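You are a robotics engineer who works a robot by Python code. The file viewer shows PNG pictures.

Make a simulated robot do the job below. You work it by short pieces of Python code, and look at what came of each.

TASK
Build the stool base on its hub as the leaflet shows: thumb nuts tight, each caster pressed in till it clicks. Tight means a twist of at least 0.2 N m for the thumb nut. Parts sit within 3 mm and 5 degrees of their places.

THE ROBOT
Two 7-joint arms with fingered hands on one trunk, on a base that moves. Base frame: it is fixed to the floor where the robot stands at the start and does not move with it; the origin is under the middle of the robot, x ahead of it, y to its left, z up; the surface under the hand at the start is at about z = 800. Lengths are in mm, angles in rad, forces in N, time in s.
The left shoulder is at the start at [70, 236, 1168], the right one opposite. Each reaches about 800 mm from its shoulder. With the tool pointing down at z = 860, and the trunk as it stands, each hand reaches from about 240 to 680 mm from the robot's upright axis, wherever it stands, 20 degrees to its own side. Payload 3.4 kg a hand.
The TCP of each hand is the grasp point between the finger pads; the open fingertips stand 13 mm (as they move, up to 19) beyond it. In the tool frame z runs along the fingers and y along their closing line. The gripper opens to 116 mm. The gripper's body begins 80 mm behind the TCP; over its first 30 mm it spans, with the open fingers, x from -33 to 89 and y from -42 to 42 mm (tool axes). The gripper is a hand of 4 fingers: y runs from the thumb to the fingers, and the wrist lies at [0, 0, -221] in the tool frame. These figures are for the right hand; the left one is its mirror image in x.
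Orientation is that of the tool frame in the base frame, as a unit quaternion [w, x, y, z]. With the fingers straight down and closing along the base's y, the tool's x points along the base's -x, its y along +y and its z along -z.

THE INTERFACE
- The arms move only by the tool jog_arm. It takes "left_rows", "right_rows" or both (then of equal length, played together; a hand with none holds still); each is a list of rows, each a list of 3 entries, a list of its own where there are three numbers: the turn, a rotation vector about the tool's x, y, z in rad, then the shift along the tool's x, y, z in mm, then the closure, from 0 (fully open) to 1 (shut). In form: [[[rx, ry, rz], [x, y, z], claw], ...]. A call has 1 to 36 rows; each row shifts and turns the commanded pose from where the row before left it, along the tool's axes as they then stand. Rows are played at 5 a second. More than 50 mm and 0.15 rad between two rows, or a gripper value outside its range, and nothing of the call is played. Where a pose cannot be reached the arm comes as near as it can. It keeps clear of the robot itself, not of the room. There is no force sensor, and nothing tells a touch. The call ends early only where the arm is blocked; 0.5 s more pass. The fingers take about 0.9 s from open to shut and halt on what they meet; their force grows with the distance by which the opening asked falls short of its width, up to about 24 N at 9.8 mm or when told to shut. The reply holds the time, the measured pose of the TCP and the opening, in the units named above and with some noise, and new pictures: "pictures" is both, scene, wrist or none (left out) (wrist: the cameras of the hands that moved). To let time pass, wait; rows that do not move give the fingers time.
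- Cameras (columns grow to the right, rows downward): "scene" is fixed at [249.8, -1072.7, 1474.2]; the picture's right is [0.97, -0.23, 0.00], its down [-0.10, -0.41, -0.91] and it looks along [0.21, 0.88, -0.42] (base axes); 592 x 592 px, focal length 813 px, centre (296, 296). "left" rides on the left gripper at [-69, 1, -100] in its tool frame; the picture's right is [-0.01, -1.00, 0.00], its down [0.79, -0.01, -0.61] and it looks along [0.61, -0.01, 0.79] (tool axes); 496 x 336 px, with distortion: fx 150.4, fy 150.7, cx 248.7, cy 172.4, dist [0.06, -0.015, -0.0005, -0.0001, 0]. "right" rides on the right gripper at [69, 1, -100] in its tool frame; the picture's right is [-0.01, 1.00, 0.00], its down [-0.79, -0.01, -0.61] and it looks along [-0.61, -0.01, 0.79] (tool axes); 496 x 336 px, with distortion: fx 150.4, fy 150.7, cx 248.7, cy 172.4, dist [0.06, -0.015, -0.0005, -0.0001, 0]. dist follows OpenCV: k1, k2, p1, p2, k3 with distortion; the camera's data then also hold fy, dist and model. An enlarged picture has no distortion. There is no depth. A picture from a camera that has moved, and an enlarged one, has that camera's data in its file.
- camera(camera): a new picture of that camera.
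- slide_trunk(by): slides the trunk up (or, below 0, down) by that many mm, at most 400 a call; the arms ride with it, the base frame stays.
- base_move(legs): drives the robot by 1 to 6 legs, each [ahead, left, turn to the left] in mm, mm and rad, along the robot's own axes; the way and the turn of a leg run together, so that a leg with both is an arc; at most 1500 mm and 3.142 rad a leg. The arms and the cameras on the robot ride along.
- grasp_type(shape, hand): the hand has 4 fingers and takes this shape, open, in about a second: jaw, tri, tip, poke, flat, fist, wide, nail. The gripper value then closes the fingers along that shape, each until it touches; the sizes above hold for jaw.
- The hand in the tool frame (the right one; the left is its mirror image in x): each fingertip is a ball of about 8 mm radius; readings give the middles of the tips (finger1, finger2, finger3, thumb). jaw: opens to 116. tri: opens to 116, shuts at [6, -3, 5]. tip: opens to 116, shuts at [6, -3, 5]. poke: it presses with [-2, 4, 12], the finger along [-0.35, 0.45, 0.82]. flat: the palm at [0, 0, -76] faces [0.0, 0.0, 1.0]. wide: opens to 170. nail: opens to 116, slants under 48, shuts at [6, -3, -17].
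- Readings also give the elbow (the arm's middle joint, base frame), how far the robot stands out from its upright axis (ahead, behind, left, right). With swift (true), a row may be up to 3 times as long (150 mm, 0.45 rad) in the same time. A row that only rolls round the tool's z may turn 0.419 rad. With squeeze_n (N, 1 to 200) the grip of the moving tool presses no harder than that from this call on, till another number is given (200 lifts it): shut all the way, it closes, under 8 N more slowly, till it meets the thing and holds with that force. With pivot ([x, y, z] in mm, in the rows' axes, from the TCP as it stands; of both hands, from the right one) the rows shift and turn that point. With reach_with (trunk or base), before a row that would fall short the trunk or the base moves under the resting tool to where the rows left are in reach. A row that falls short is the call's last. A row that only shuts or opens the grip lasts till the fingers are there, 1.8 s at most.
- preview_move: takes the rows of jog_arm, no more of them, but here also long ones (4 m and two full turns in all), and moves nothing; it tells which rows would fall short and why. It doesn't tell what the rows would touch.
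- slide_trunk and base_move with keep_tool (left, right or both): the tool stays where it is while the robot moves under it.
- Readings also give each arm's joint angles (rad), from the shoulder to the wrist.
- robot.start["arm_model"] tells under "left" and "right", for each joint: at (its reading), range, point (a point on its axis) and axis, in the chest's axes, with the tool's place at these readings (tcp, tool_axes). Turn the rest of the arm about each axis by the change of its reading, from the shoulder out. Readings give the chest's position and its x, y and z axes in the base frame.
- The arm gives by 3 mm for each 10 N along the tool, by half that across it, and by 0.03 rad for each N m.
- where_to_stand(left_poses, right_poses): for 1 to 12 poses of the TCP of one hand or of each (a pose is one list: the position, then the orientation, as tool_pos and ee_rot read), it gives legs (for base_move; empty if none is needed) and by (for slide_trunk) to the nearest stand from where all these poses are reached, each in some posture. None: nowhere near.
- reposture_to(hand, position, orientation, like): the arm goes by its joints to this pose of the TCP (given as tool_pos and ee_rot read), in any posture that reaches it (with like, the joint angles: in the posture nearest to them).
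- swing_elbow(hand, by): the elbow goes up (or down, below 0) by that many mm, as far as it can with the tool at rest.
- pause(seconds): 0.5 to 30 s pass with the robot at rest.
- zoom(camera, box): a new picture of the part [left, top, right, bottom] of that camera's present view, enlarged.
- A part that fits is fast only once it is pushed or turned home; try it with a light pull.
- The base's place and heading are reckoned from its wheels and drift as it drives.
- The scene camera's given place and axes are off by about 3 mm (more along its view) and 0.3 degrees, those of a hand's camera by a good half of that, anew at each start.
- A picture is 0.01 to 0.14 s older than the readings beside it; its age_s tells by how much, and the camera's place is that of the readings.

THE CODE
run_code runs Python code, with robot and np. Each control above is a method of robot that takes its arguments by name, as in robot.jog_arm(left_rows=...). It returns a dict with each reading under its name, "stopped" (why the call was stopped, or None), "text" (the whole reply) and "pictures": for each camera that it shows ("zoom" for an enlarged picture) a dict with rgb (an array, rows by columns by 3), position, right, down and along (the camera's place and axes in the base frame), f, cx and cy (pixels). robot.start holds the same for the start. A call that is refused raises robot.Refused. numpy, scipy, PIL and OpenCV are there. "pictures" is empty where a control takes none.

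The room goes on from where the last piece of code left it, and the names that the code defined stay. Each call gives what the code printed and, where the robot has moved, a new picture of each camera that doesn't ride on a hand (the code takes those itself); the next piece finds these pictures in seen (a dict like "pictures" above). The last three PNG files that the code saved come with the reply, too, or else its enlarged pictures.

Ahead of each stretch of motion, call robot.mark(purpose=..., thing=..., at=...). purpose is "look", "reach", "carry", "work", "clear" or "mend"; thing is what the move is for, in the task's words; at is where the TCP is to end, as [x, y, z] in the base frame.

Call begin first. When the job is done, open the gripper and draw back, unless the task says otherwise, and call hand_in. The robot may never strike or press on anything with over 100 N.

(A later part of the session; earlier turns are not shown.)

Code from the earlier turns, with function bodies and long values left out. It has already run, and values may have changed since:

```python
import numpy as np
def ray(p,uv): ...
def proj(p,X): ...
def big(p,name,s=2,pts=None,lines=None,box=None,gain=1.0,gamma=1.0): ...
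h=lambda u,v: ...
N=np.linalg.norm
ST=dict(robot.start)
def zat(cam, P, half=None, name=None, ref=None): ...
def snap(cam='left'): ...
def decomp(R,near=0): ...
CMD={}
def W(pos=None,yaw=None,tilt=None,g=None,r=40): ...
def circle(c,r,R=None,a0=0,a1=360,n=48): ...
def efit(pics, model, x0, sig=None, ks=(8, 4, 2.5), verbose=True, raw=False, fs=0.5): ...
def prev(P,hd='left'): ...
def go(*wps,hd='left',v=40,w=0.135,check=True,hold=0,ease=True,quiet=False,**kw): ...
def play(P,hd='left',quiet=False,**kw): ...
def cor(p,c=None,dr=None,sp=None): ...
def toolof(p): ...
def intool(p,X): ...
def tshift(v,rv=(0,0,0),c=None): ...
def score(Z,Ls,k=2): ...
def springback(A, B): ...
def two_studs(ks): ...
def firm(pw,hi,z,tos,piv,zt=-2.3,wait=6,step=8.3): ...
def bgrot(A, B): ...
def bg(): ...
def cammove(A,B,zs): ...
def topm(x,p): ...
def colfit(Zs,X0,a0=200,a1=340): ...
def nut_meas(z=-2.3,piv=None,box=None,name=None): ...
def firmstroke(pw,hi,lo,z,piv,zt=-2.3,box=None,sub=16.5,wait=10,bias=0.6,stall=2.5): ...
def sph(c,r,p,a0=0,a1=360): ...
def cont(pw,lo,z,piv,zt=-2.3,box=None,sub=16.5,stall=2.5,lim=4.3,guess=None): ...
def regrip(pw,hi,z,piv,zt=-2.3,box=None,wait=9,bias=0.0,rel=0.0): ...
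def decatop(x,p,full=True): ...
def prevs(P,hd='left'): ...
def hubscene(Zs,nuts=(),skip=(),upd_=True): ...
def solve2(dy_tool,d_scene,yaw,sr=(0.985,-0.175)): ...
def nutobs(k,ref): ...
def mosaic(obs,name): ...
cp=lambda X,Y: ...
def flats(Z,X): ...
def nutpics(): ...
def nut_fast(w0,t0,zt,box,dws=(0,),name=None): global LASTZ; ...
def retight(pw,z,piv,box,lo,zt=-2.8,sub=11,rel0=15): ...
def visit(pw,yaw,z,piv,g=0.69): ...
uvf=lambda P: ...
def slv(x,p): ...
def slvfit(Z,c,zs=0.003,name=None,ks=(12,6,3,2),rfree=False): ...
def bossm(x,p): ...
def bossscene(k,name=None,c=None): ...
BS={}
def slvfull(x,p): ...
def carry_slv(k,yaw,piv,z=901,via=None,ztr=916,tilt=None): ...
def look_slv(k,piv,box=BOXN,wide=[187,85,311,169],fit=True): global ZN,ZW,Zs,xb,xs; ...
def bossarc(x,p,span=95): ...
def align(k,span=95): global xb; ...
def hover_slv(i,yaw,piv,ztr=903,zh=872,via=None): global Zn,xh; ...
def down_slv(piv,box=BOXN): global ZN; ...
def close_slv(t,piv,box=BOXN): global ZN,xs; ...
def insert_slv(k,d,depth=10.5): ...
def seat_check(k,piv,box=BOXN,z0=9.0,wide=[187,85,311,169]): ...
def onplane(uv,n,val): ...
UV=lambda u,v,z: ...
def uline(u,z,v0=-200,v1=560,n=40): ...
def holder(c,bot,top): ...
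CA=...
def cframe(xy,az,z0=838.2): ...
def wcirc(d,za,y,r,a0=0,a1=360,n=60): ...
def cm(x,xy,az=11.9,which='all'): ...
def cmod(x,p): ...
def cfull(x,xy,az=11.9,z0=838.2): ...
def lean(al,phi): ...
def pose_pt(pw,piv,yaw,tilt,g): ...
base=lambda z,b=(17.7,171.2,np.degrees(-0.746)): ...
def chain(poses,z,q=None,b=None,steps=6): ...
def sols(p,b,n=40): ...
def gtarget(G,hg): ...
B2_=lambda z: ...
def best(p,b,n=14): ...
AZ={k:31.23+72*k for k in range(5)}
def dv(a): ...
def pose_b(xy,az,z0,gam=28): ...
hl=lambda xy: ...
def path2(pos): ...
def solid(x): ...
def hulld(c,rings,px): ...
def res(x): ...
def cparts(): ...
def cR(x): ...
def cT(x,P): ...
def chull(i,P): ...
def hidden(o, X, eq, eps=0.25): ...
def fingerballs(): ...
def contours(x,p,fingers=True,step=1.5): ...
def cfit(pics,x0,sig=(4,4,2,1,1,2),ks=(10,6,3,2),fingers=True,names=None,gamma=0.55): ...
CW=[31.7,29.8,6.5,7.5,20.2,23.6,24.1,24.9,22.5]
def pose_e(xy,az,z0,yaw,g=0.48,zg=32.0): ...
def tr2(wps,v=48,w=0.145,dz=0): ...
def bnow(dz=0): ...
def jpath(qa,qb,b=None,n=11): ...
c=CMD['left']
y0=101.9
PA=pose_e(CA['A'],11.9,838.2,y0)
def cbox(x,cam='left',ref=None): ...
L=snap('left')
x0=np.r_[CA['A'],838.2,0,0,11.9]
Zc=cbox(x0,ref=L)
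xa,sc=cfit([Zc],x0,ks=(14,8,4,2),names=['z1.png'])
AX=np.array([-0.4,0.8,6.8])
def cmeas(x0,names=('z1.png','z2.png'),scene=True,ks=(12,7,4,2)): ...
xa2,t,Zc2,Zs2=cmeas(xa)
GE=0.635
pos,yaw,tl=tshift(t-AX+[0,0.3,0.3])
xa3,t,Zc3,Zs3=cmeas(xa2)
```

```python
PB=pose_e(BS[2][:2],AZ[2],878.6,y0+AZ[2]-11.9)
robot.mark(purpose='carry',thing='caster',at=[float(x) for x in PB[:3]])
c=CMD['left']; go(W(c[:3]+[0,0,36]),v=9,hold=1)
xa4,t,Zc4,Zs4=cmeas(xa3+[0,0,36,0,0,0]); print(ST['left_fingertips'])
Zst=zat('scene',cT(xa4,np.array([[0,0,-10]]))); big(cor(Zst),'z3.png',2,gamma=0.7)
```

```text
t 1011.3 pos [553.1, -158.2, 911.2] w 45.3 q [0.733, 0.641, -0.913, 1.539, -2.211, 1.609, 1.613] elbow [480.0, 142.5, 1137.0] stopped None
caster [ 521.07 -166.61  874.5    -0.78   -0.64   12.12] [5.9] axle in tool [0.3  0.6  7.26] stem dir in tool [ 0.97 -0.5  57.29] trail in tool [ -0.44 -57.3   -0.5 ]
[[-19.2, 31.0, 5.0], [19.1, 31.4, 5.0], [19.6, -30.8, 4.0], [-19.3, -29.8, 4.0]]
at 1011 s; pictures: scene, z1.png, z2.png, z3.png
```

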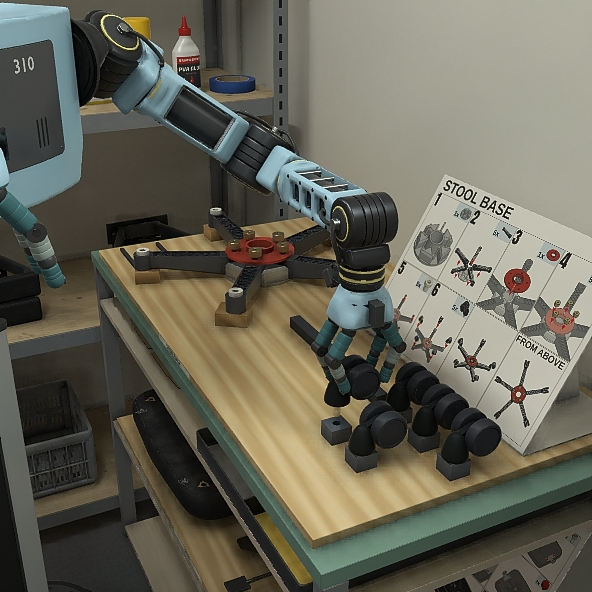

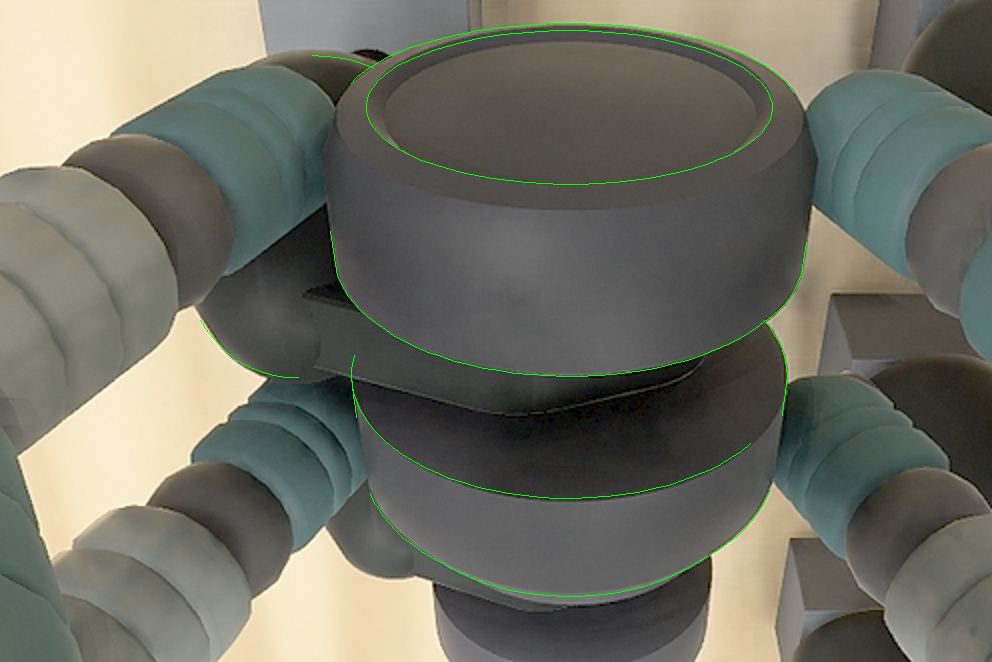

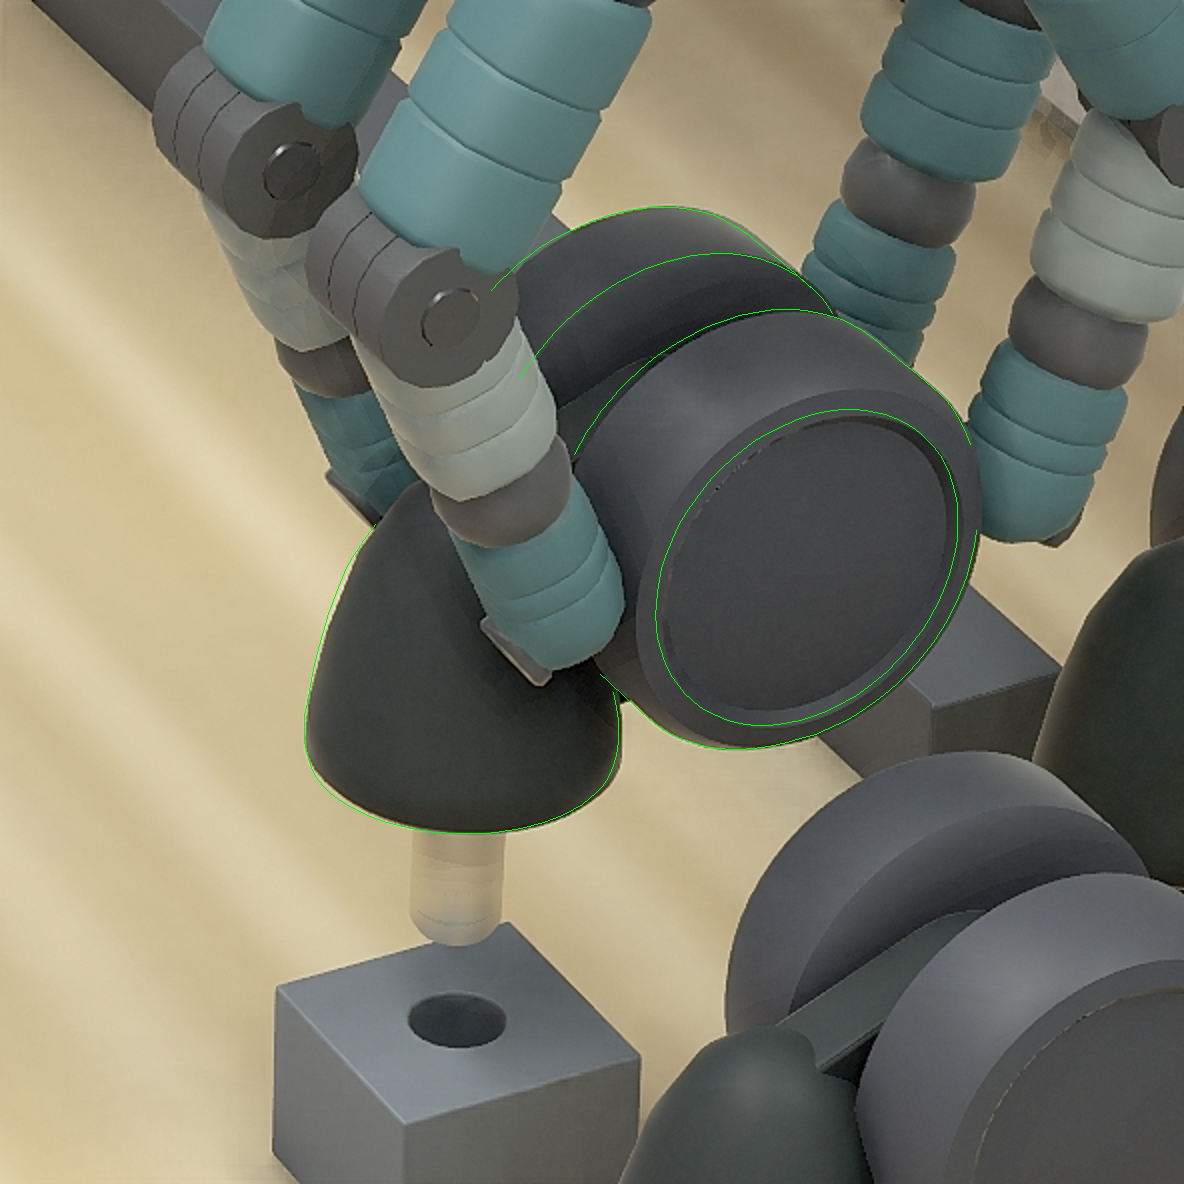

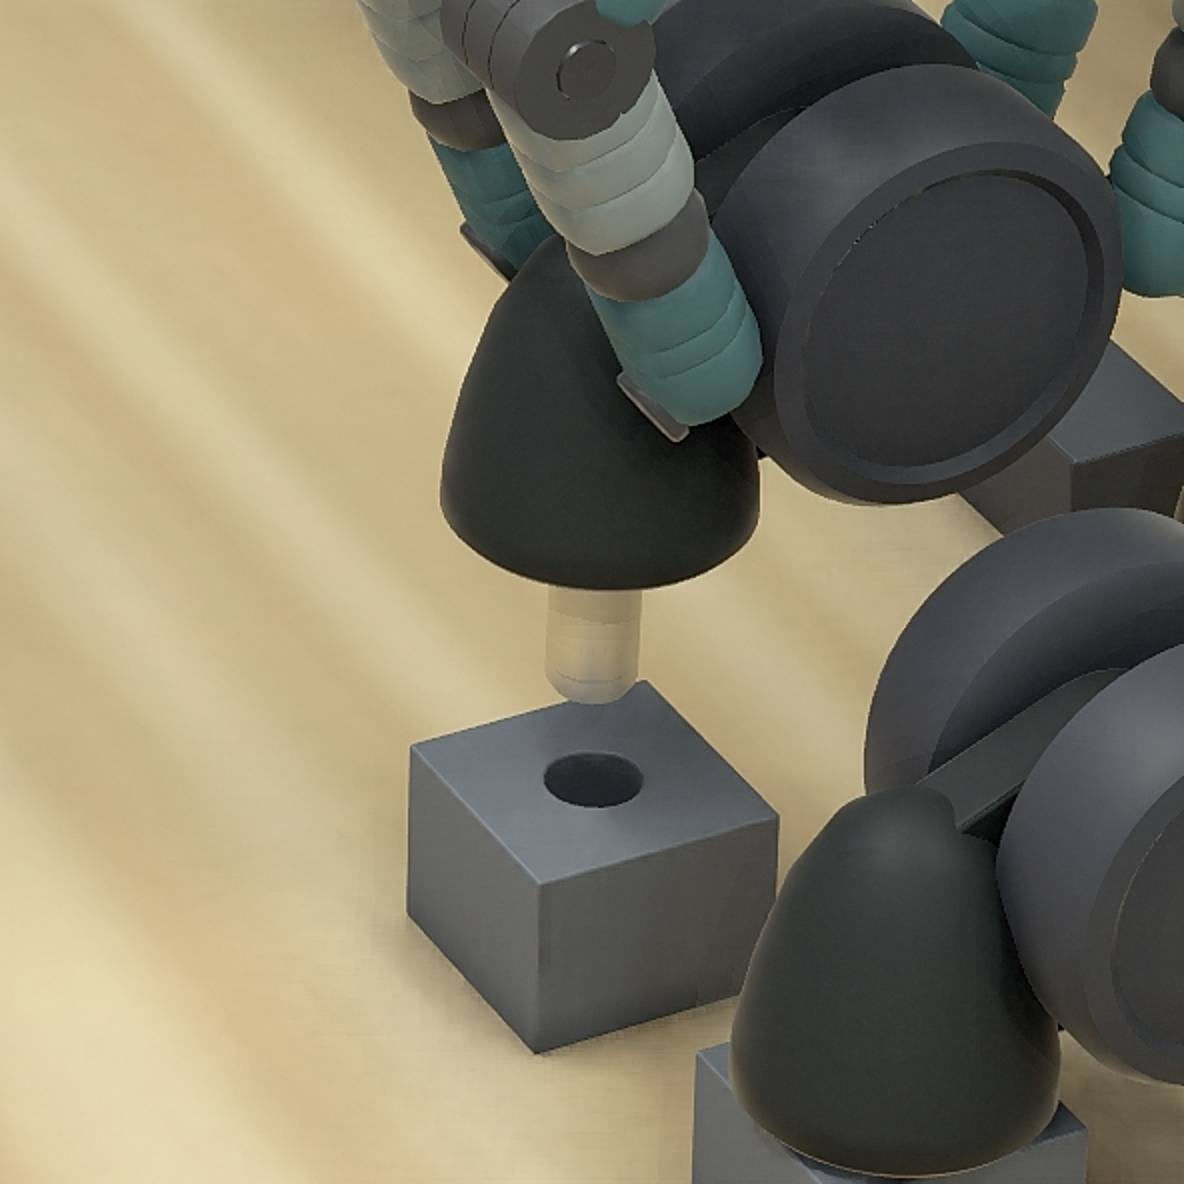

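```python
xs_,sc=cfit([Zst],xa4,sig=(1,1,1,0.3,0.3,0.5),ks=(6,4,3,2)); print(xs_,sc)
cs=cor(Zst); o=cs['position']
px=[(548,600),(546,640),(545,668),(550,686),(565,699),(592,704),(618,699),(634,685),(639,665),(641,630),(642,598)]
d=ray(cs,np.array([h(*p) for p in px])); 
for z in (-12,-15,-18,-19,-20,-21,-22,-23,-24,-25):
    X=o+d*((xs_[2]+z-o[2])/d[:,2])[:,None]; Lc=cR(xs_).inv().apply(X-xs_[:3]); r_=N(Lc[:,:2],axis=1); print(z,r_.round(1))
c=CMD['left']
for mid in ((560,170),(600,220),(640,260)):
  for dz in (0,40):
    wps=[W(c[:3]+[0,0,35],r=25),W(UV(*mid,965),yaw=y0+100,r=140),W(PB[:3]+[0,0,48],yaw=PB[3],r=10),W(PB[:3]+[0,0,28],r=0),W(PB[:3]-[0,0,12])]
    print(mid,dz,tr2(wps,v=44,dz=dz))
```

```text
[ 521.5  -166.    874.44    0.5    -0.26   12.51] [7.5]
-12 [ 5.7  9.4 14.5 17.8 19.9 20.4 19.4 16.8 13.1  7.   5.6]
-15 [ 7.9  6.4 10.5 13.5 15.4 15.9 14.9 12.5  9.   5.2  8.5]
-18 [11.7  6.   7.1  9.4 11.  11.3 10.5  8.4  5.8  6.9 12.5]
-19 [13.   6.6  6.3  8.2  9.6  9.8  9.   7.2  5.2  8.  13.9]
-20 [14.5  7.5  5.9  7.1  8.2  8.3  7.6  6.1  5.1  9.2 15.4]
-21 [15.9  8.5  5.8  6.1  6.8  6.8  6.2  5.2  5.4 10.5 16.9]
-22 [17.4  9.7  6.1  5.4  5.5  5.3  4.9  4.7  6.  11.9 18.3]
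-23 [18.8 11.   6.7  5.1  4.4  3.8  3.7  4.6  7.  13.3 19.8]
-24 [20.3 12.4  7.6  5.3  3.6  2.2  2.9  5.   8.1 14.7 21.3]
-25 [21.8 13.7  8.7  5.8  3.4  0.7  2.8  5.8  9.4 16.2 22.8]
(560, 170) 0 (22, 'every row is in reach')
(560, 170) 40 (22, 'left hand would fall short: row 22 (row 22: joint 2, 3 at its end (1 is at the shoulder); short by 28.0 mm and 0.0 rad; another posture of the arm reaches the last pose; with reach_with the robot looks for a place from which the rows are in reach)')
(600, 220) 0 (22, 'every row is in reach')
(600, 220) 40 (22, 'left hand would fall short: row 22 (row 22: joint 2, 3 at its end (1 is at the shoulder); short by 28.0 mm and 0.0 rad; another posture of the arm reaches the last pose; with reach_with the robot looks for a place from which the rows are in reach)')
(640, 260) 0 (22, 'every row is in reach')
(640, 260) 40 (22, 'left hand would fall short: row 22 (row 22: joint 2, 3 at its end (1 is at the shoulder); short by 27.0 mm and 0.0 rad; another posture of the arm reaches the last pose; with reach_with the robot looks for a place from which the rows are in reach)')
at 1011 s; pictures: scene
```

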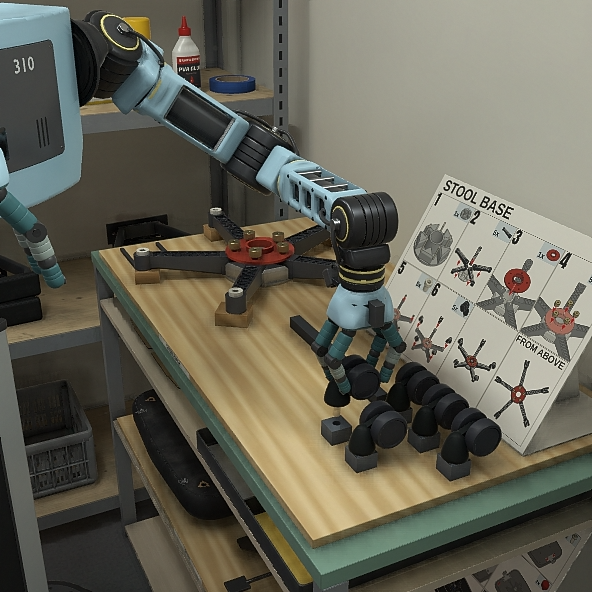

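```python
STEM=[(0,5.45),(-21,5.45),(-22.6,4.2)]
def tipintool(t,sg=1): return t+np.array([0,sg*CW[0],CW[1]+22.6])
TIP=tipintool(t); YB=y0+AZ[2]-12.1
HB=pose_pt(BS[2]+[1.0,-1.0,8+7],TIP,YB,(0,0),GE); print(HB)
c=CMD['left']
go(W(c[:3]+[0,0,40],r=25),W(UV(565,175,968),yaw=y0+100,r=140),W(HB[:3]+[0,0,20],yaw=YB,r=12),W(HB[:3]),v=42,hold=1)
a_=np.array(ST['left_tool_pos']); x0=np.r_[BS[2]+[0,0,15+22.6],0,0,AZ[2]]
xa5,t5,Zc5,Zs5=cmeas(x0)
L=snap('left'); ZW=zat('left',(BS[2]+[0,0,4])[None],ref=L); big(cor(ZW),'z3.png',2,gamma=0.6,lines=[circle(BS[2],19),circle(BS[2]+[0,0,8],12.5)])
```

```text
[277.68 457.55 945.26 265.03   0.     0.     0.64]
t 1017.2 pos [278.2, 458.0, 946.5] w 45.6 q [0.618, 2.522, -2.456, 2.103, -0.016, 0.194, 1.564] elbow [271.7, 371.2, 1461.6] stopped None
caster [307.77 455.08 909.21   1.29   1.7  175.59] [5.9] axle in tool [0.45 0.54 8.63] stem dir in tool [ 1.05 -1.72 57.26] trail in tool [ -0.43 -57.27  -1.72]
at 1017 s; pictures: scene, z1.png, z2.png, z3.png
```

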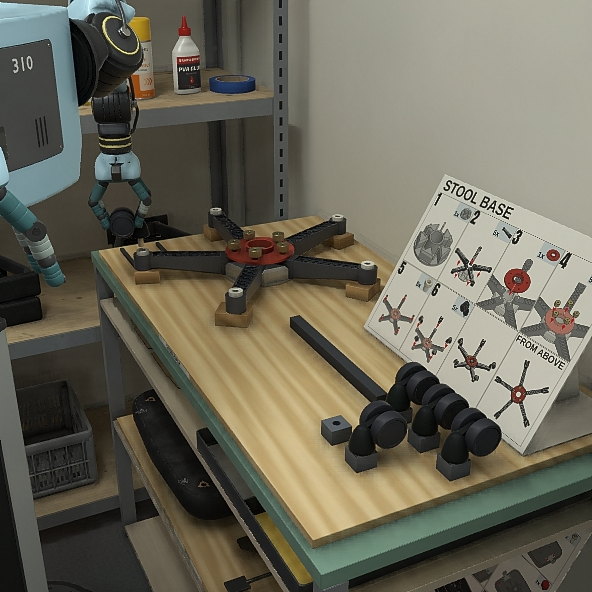

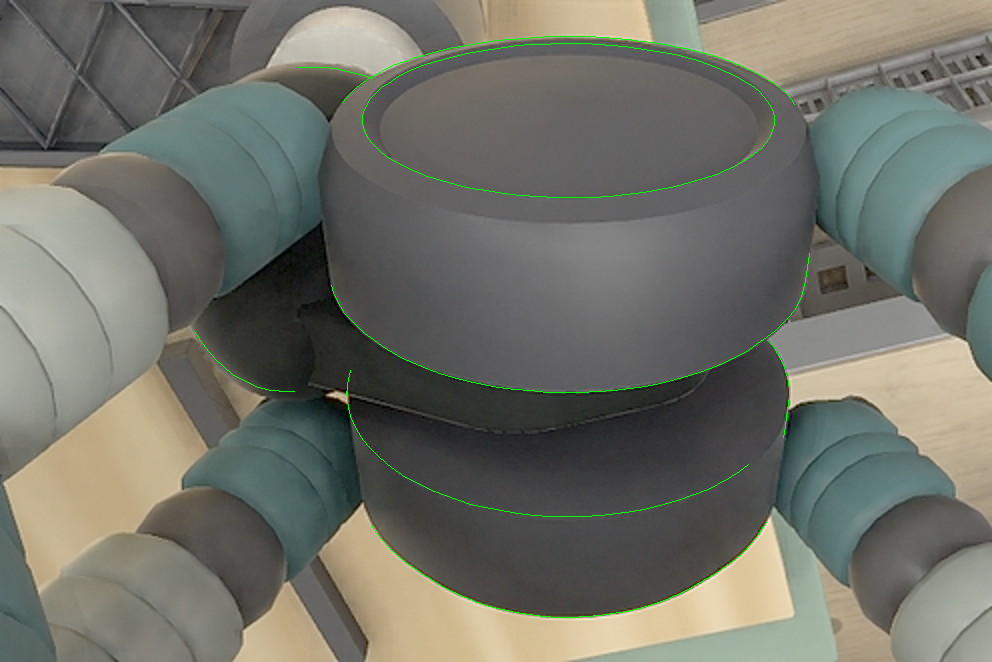

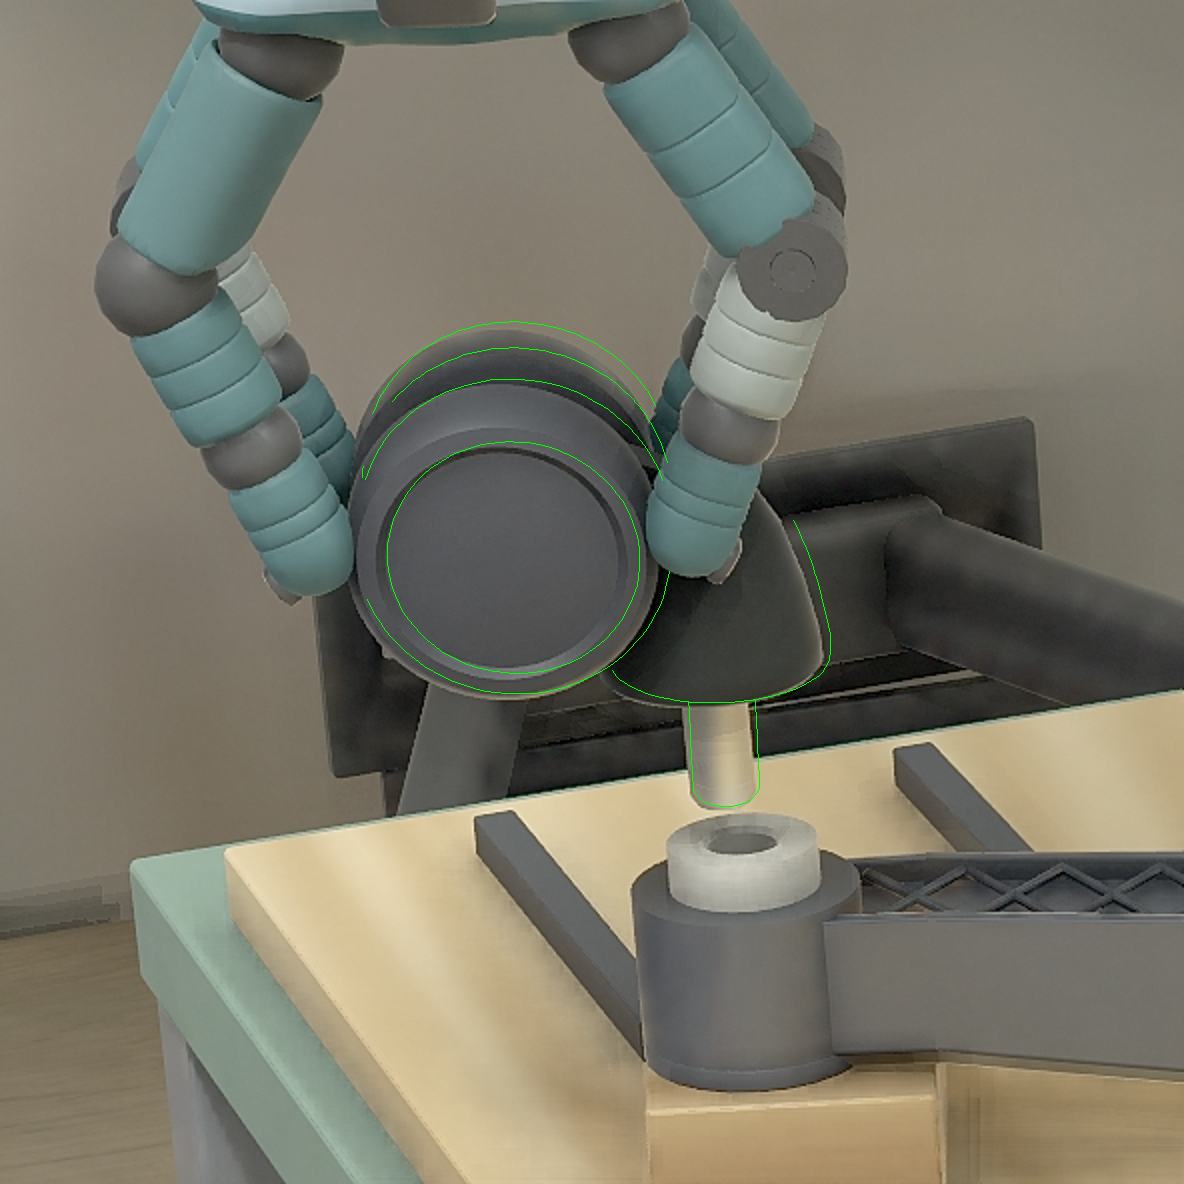

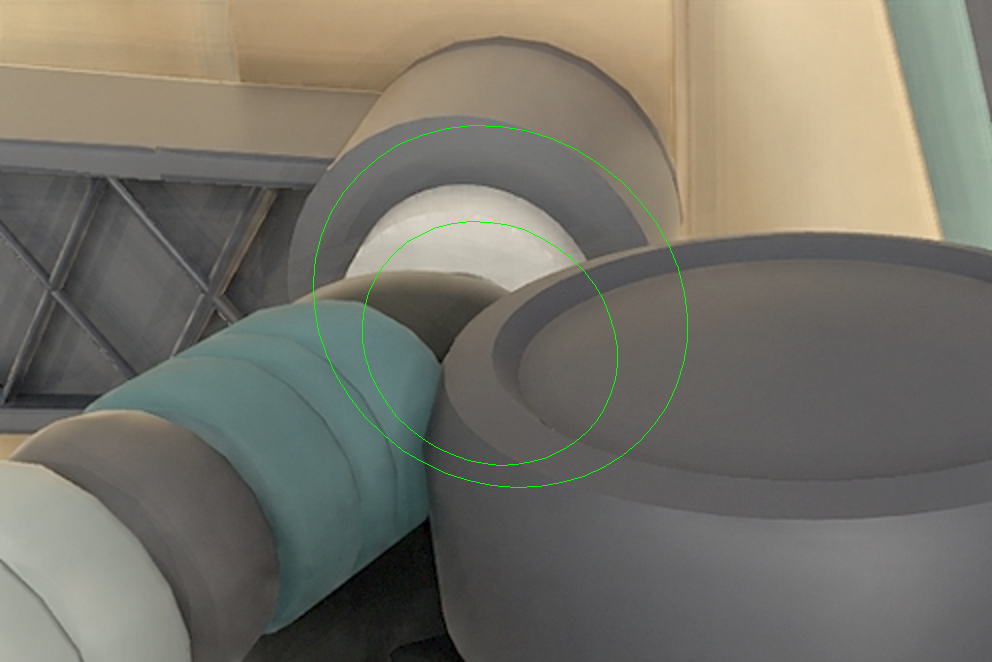

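```python
def socket_lines(x,p,xc_):
    c=cor(p); dc=np.degrees(np.arctan2(*(c['position']-x[:3])[1::-1]))
    if p['cam']=='left': Ls=[circle((0,0,0),19,a0=dc-100,a1=dc+100,n=70),circle((0,0,0),12.5,a0=dc-60,a1=dc+60,n=30)]
    else: Ls=[circle((0,0,0),19,a0=dc-115,a1=dc+115,n=60),circle((0,0,0),12.5,a0=dc-75,a1=dc+75,n=30),circle((0,0,8),12.5,a0=dc+70,a1=dc+290,n=50)]
    o=cR(xc_).inv().apply(c['position']-xc_[:3]); parts=cparts(); out=[]
    B,a,R=fingerballs()
    if p['cam']=='left': a,R=toolof(p)
    Bw=a+R.apply(B[:,:3])
    for Ln in Ls:
        Lw=Ln+x[:3]; Lc=cR(xc_).inv().apply(Lw-xc_[:3]); vis=np.ones(len(Ln),bool)
        for i,P in enumerate(parts): vis&=~hidden(o,Lc,chull(i,P),eps=-1.0)
        D=Lw-c['position']; l=N(D,axis=1); D=D/l[:,None]; tt=np.clip((Bw-c['position'])@D.T,0,l[None]); vis&=(N((Bw-c['position'])[:,None]-tt[...,None]*D[None],axis=2)>B[:,3:4]-1).all(0)
        idx=np.flatnonzero(vis)
        for g in np.split(idx,np.flatnonzero(np.diff(idx)>1)+1):
            if len(g)>=4: out.append(Ln[g])
    return out
def socketfit(Z,k,xc_,x0=None,ks=(14,8,4,2),zs=0.5):
    x=(BS[k] if x0 is None else x0).copy()
    for kk in (ks[:2],ks[2:]):
        Ls=socket_lines(x,Z,xc_); m=lambda x,p:[l+x[:3] for l in Ls]; x=efit([Z],m,x,sig=[4,4,zs],ks=kk,verbose=False)
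    return x,score(Z,m(x,Z)),m(x,Z)
def relmeas(k,xh_,Zc,ZW,Zs,x0=None):
    bh,s1,l1=socketfit(ZW,k,xh_,x0); bs,s2,l2=socketfit(Zs,k,xh_,ks=(5,4,3,2),zs=0.05)
    xs_,s3=cfit([Zs],xh_+np.r_[bs-bh,0,0,0],sig=(3,3,3,0.3,1.5,0.5),ks=(8,5,3,2))
    tip=lambda x:cT(x,[0,0,-22.6])
    rh=tip(xh_)-bh-[0,0,8]; rs=tip(xs_)-bs-[0,0,8]
    dh=bh-cor(ZW)['position']; dh/=N(dh); ds=bs-cor(Zs)['position']; ds/=N(ds)
    Ph=(np.eye(3)-np.outer(dh,dh))/0.6**2+np.outer(dh,dh)/1.5**2; Ps=(np.eye(3)-np.outer(ds,ds))/0.25**2
    rel=np.linalg.solve(Ph+Ps,Ph@rh+Ps@rs)
    print('hand rel',rh,'scene rel',rs,'-> rel',rel,'| boss',bh-BS[k],bs-BS[k],'scores %.1f %.1f'%(s1,s2),s3,'scene angles',xs_[3:])
    big(cor(ZW),'z1.png',2,gamma=0.6,lines=l1)
    u,v=proj(cor(Zs),tip(xs_)+[0,0,18])[0].astype(int)
    big(cor(Zs),'z2.png',3.6,box=(u-165,v-190,u+165,v+140),gamma=0.65,lines=l2+[cT(xs_,l) for l in contours(xs_,Zs)])
    return rel,xs_,bh
rel,xs5,bh=relmeas(2,xa5,Zc5,ZW,Zs5,x0=BS[2]+[2,-1,0])
```

```text
hand rel [-4.01  0.77  7.55] scene rel [-2.9  -3.78  8.51] -> rel [-2.81  1.06  6.6 ] | boss [ 2.23 -1.24  0.47] [ 0.06  0.16 -0.01] scores 8.3 7.6 [8.4] scene angles [  0.42   0.53 175.6 ]
at 1017 s; pictures: z1.png, z2.png
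```

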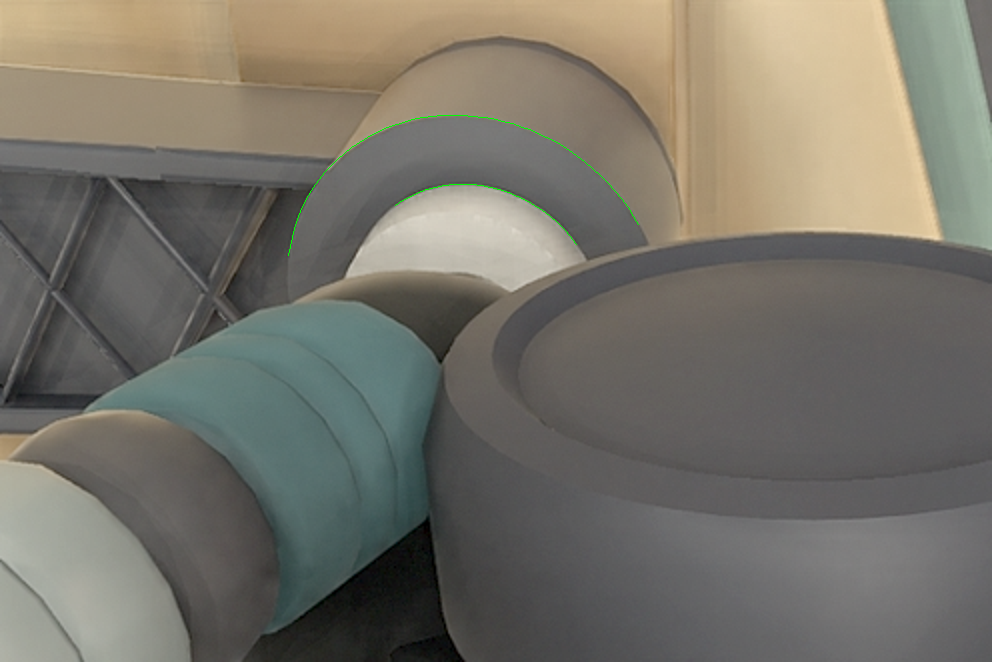

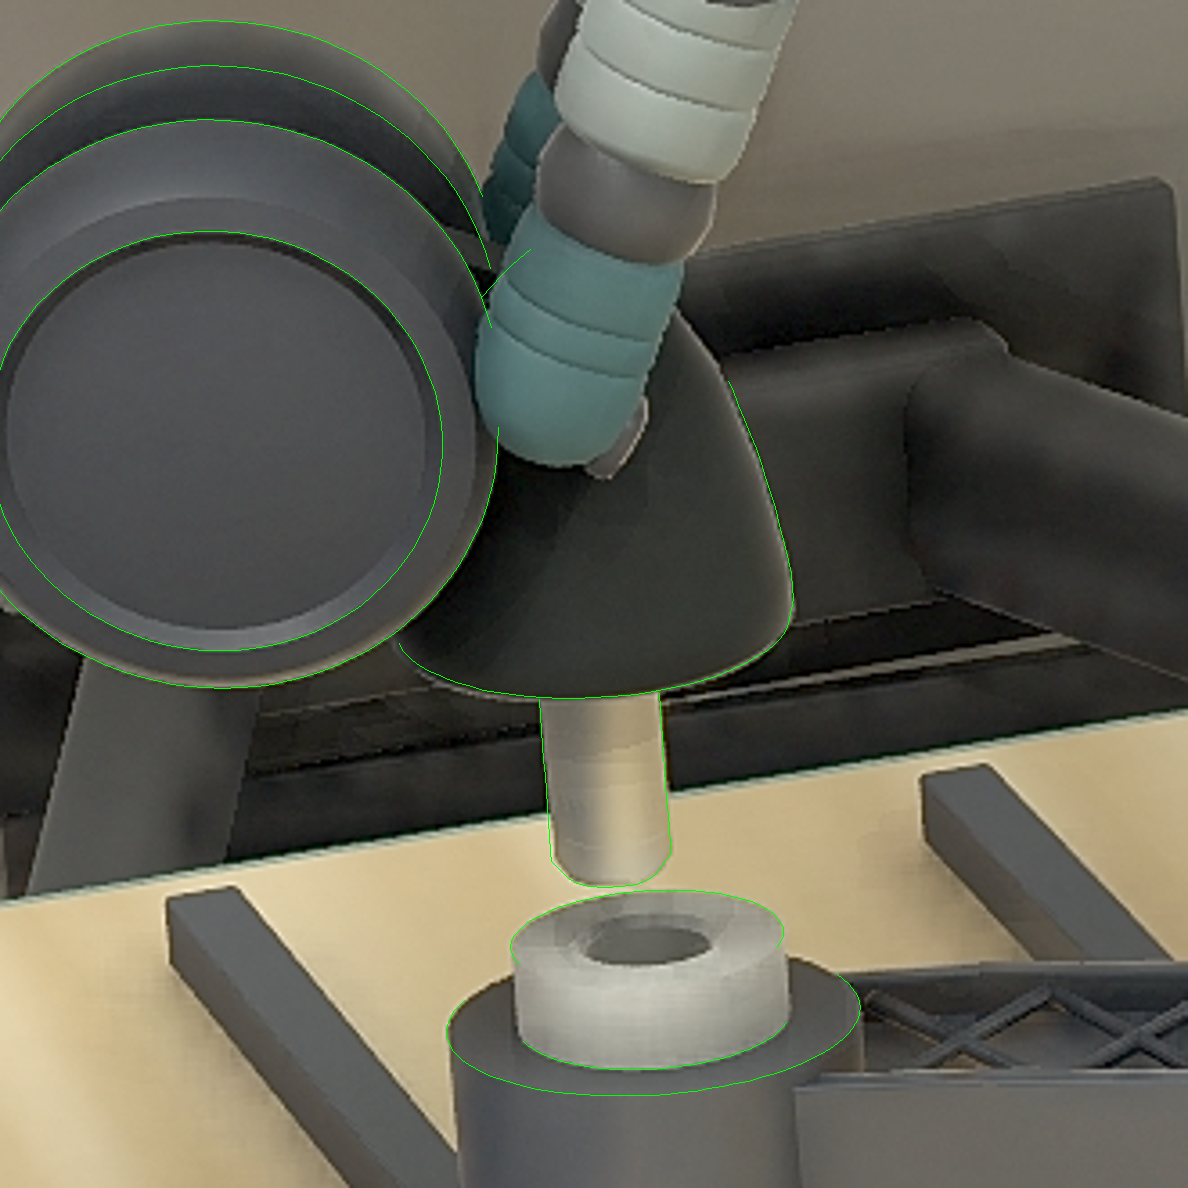

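```python
rel=np.array([-2.8,0.6,6.6])
def insert_c(rel,depth=12):
    c=CMD['left'].copy(); p1=c[:3]+[-rel[0],-rel[1],-(rel[2]-2.3)]
    zs=[0,0.8,2.6,5.5,2.3+depth*0.55,2.3+depth*0.85,2.3+depth,2.3+depth]
    play(np.array([np.r_[p1-[0,0,f],c[3:]] for f in zs]))
    return p1[2]-2.3-22.6   # commanded z at which the cone would just sit on the sleeve
def cstate(k,xg,names=('z1.png','z2.png'),hand=True):
    Zs=zat('scene',cT(xg,np.array([[0,0,-30],[60,0,60],[-25,0,40]])),half=50)
    bs,s2,l2=socketfit(Zs,k,xg,ks=(5,4,3,2),zs=0.05)
    best=None
    for dz in (0,-3,3,-6,6):
        x,sc=cfit([Zs],np.r_[bs[:2],xg[2]+dz,xg[3:]],sig=(0.6,0.6,4,0.5,1.5,1.5),ks=(8,5,3,2))
        if best is None or sc[0]>best[1]+0.2: best=(x,sc[0])
        if best[1]>7.5: break
    x,sc=best
    u,v=proj(cor(Zs),x[:3]+[0,0,12])[0].astype(int)
    big(cor(Zs),names[1],3.6,box=(u-165,v-190,u+165,v+140),gamma=0.65,lines=l2+[cT(x,l) for l in contours(x,Zs)])
    print('scene: gap over sleeve %.2f'%(x[2]-878.6),'xy',x[:2]-bs[:2],'angles',x[3:],'score',sc,'boss',bs-BS[k],'%.1f'%s2,'| cmd z %.1f read z %.1f'%(CMD['left'][2],ST['left_tool_pos'][2]))
    if hand: xh_,t,Zc,_=cmeas(x+np.r_[bh-BS[k],0,0,0],names=(names[0],None),scene=False)
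    return x,Zs
zseat=insert_c(rel); print(zseat)
xg,Zg=cstate(2,np.r_[BS[2][:2],878.6+10.6,0.3,0.5,175.6])
```

```text
t 1019.0 pos [279.2, 456.0, 926.6] w 45.6 q [0.679, 2.473, -2.489, 2.073, -0.005, 0.154, 1.564] elbow [273.6, 382.5, 1443.2] stopped None
916.0551493722953
scene: gap over sleeve 10.88 xy [-0.4  -1.69] angles [  0.93   0.76 175.64] score 7.0 boss [ 0.15 -0.36 -0.  ] 7.2 | cmd z 926.7 read z 926.6
caster [310.38 453.61 889.73   1.35   0.21 175.64] [6.1] axle in tool [0.49 0.55 8.68] stem dir in tool [ 1.26 -0.26 57.29] trail in tool [ -0.47 -57.3   -0.25]
at 1019 s; pictures: scene, z2.png, z1.png
```

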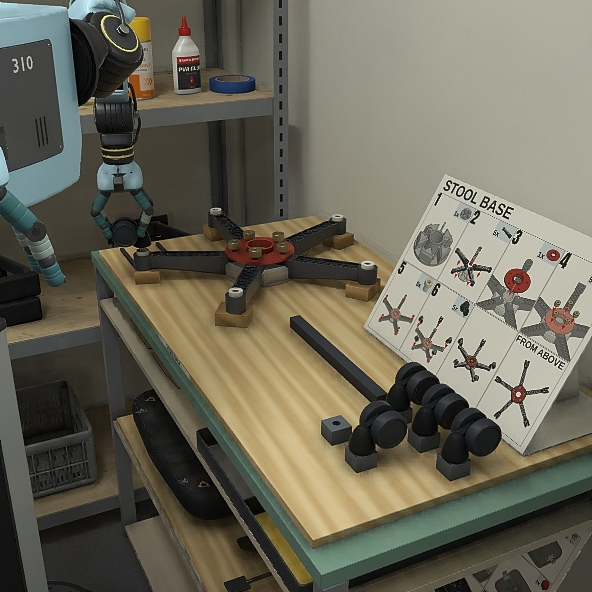

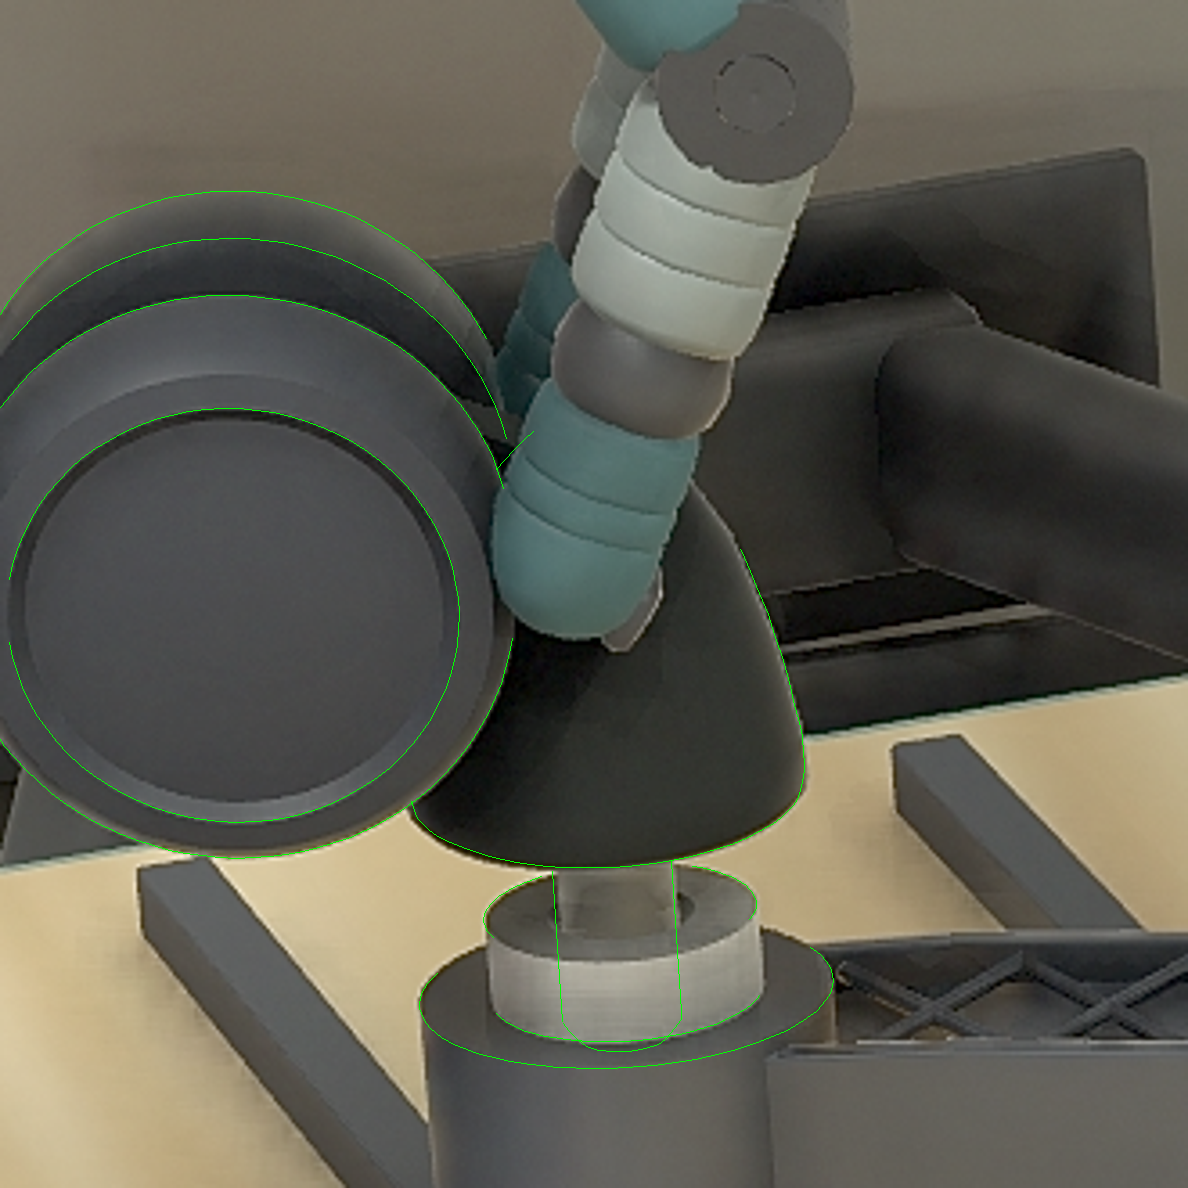

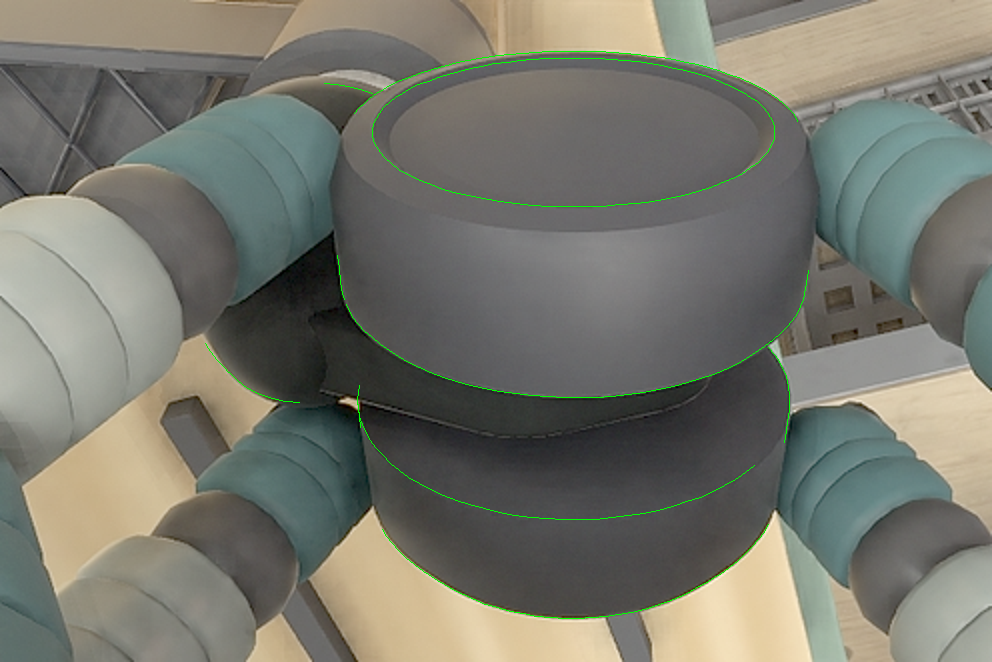

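```python
robot.mark(purpose='work',thing='caster',at=[float(CMD['left'][0]),float(CMD['left'][1]),float(zseat)])
def press_to(z,g=0.70,step=3.0,hold=1):
    c=CMD['left'].copy(); n=int(np.ceil(abs(z-c[2])/step)); P=[np.r_[c[:2],c[2]+(z-c[2])*(i+1)/n,c[3:6],g] for i in range(n)]; P+=[P[-1]]*hold
    P=np.array(P); tx=prev(P); assert tx.startswith('every'),tx
    r=play(P); print(r['left_fingertips'],r['left_ee_rot']); return r
press_to(zseat-6)
xg,Zg=cstate(2,np.r_[BS[2][:2],878.6+3,0.3,0.5,175.6])
```

```text
t 1020.6 pos [278.4, 456.7, 918.8] w 44.0 q [0.723, 2.447, -2.515, 2.047, 0.002, 0.134, 1.56] elbow [277.1, 385.4, 1436.3] stopped None
[[-19.3, 30.0, 4.3], [19.3, 30.2, 4.1], [18.9, -28.7, 3.9], [-18.7, -28.6, 3.8]] [-0.002, 0.735, 0.678, 0.003]
scene: gap over sleeve 1.76 xy [-0.48 -1.89] angles [  0.63   1.9  175.83] score 7.0 boss [ 0.05 -0.68 -0.  ] 6.8 | cmd z 910.1 read z 918.8
caster [309.68 453.5  880.34   1.02   0.75 175.95] [5.9] axle in tool [0.55 1.04 7.79] stem dir in tool [ 0.65 -0.88 57.29] trail in tool [ -0.55 -57.29  -0.87]
at 1021 s; pictures: scene, z2.png, z1.png
```

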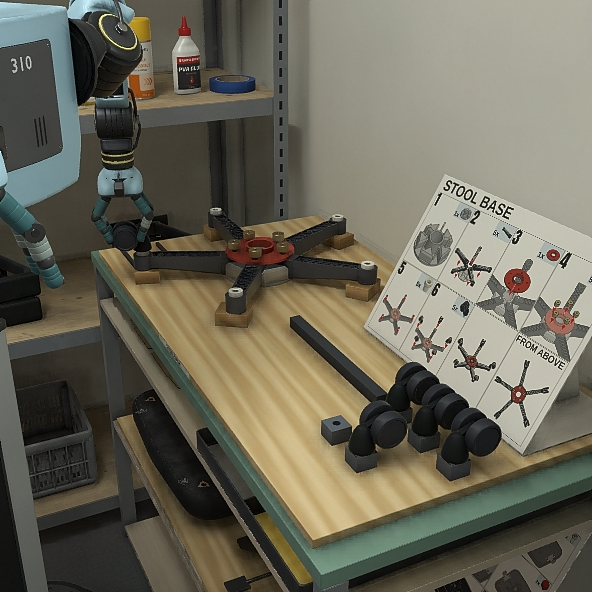

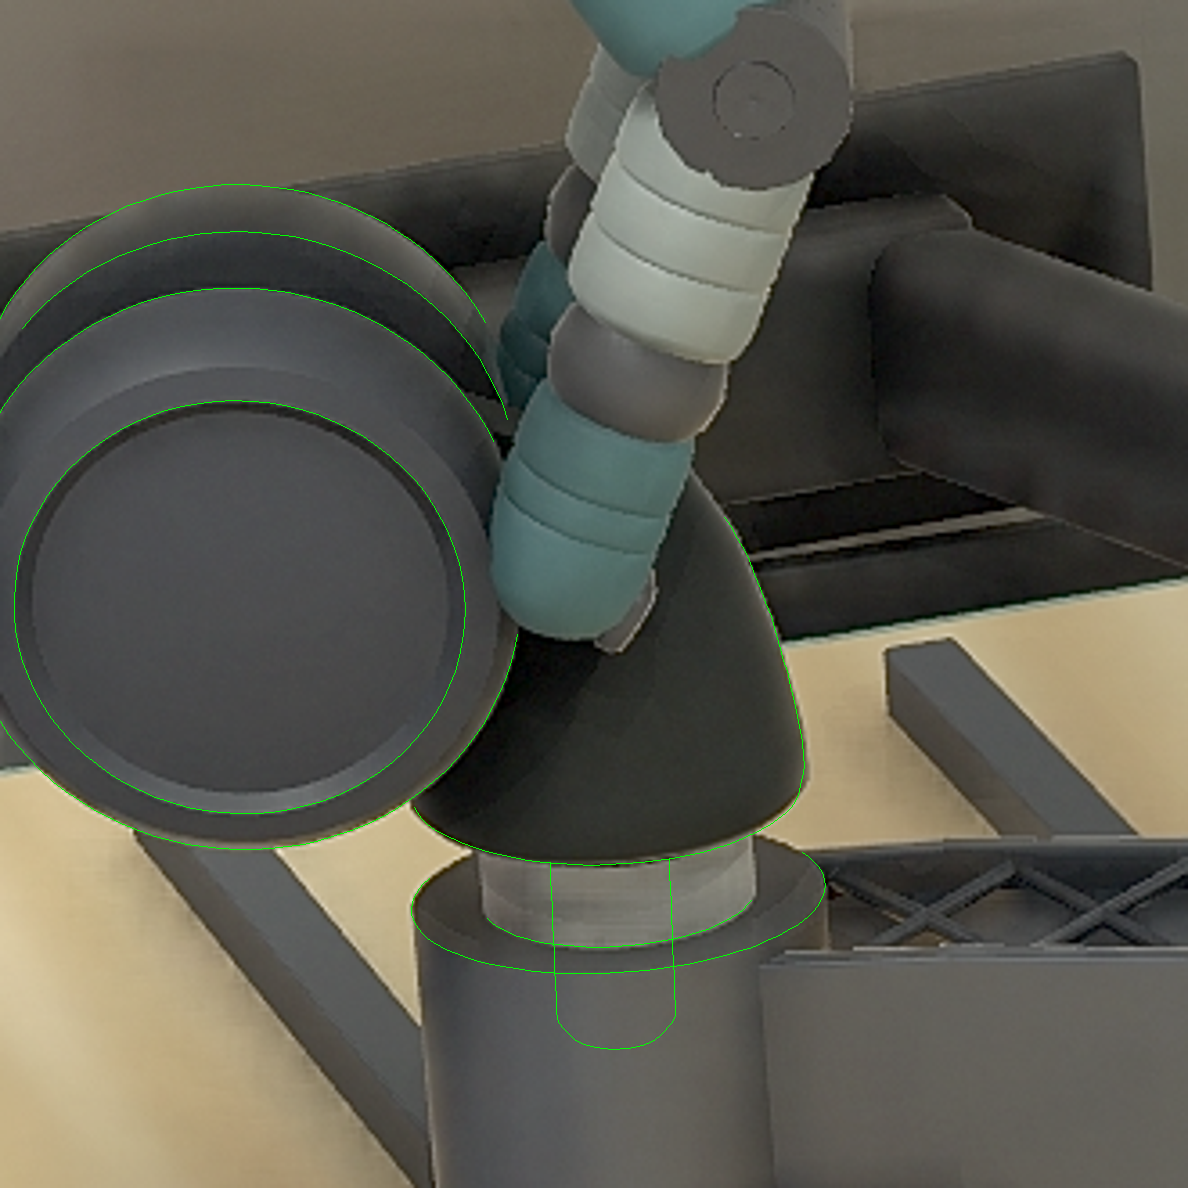

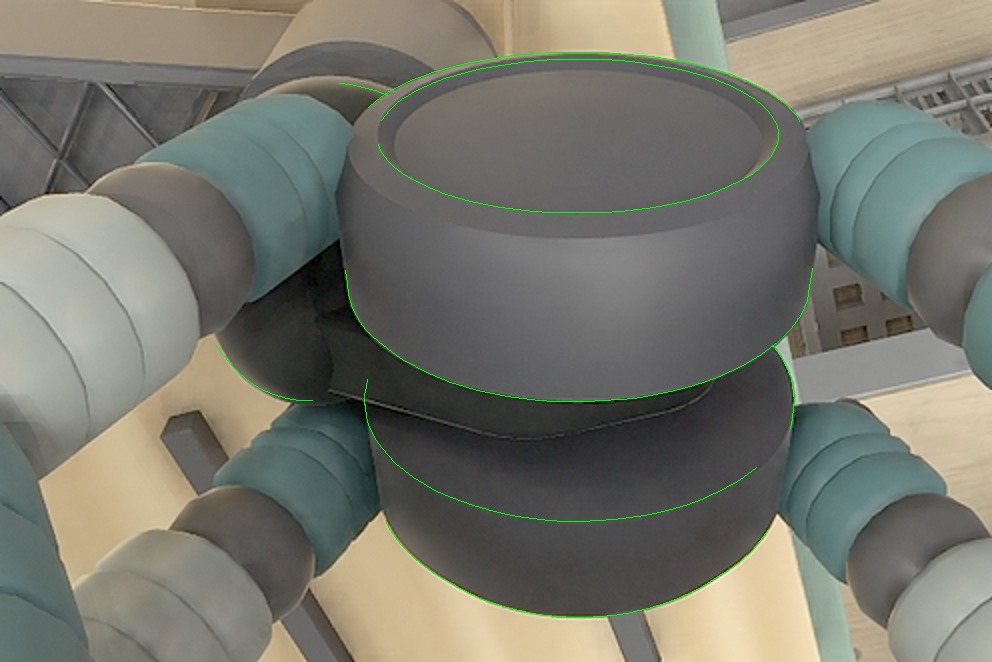

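```python
Zg1=Zg
press_to(CMD['left'][2]-4.0,step=2.0)
def cgap(k,az,z=2.0,name='z2.png'):
    xg=np.r_[BS[k][:2],878.6+z,0.2,0.3,az]
    Zs=zat('scene',cT(xg,np.array([[0,0,-30],[60,0,60],[-25,0,40]])),half=50)
    bs,s2,l2=socketfit(Zs,k,xg,ks=(5,4,3,2),zs=0.05)
    x,sc=cfit([Zs],np.r_[bs[:2],xg[2:]],sig=(0.6,0.6,4,0.5,1.5,1.5),ks=(10,6,3,2))
    ds=bs-cor(Zs)['position']; ds/=N(ds); e=x[:3]-bs; lam=-(e[:2]@ds[:2])/(ds[:2]@ds[:2]); e2=e+lam*ds
    u,v=proj(cor(Zs),BS[k]+[0,0,22])[0].astype(int)
    if name: big(cor(Zs),name,3.6,box=(u-165,v-190,u+165,v+140),gamma=0.65,lines=[l for l in l2])
    print('gap %.2f side %.2f'%(e2[2]-8,N(e2[:2])),'angles',x[3:],'score',sc,'boss',bs-BS[k],'| cmd z %.1f read z %.1f'%(CMD['left'][2],ST['left_tool_pos'][2]))
    return e2[2]-8,x,Zs
g_,xg,Zg=cgap(2,175.6)
xh_,t,Zc,_=cmeas(xg+np.r_[bh-BS[2],0,0,0],names=('z1.png',None),scene=False)
```

```text
t 1021.2 pos [278.3, 456.4, 918.4] w 44.2 q [0.724, 2.445, -2.515, 2.046, 0.003, 0.131, 1.56] elbow [274.9, 387.3, 1434.5] stopped None
[[-19.3, 30.0, 4.3], [19.3, 30.2, 4.1], [18.9, -28.7, 3.9], [-19.2, -29.0, 3.1]] [-0.003, 0.735, 0.678, 0.003]
gap 1.06 side 0.42 angles [  0.69   1.93 175.93] score [7.1] boss [ 0.01 -0.89 -0.  ] | cmd z 906.1 read z 918.4
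caster [308.75 454.01 880.44   0.95   0.72 175.98] [5.9] axle in tool [0.55 1.09 7.41] stem dir in tool [ 0.51 -0.87 57.29] trail in tool [ -0.61 -57.29  -0.86]
at 1021 s; pictures: scene, z2.png, z1.png
```

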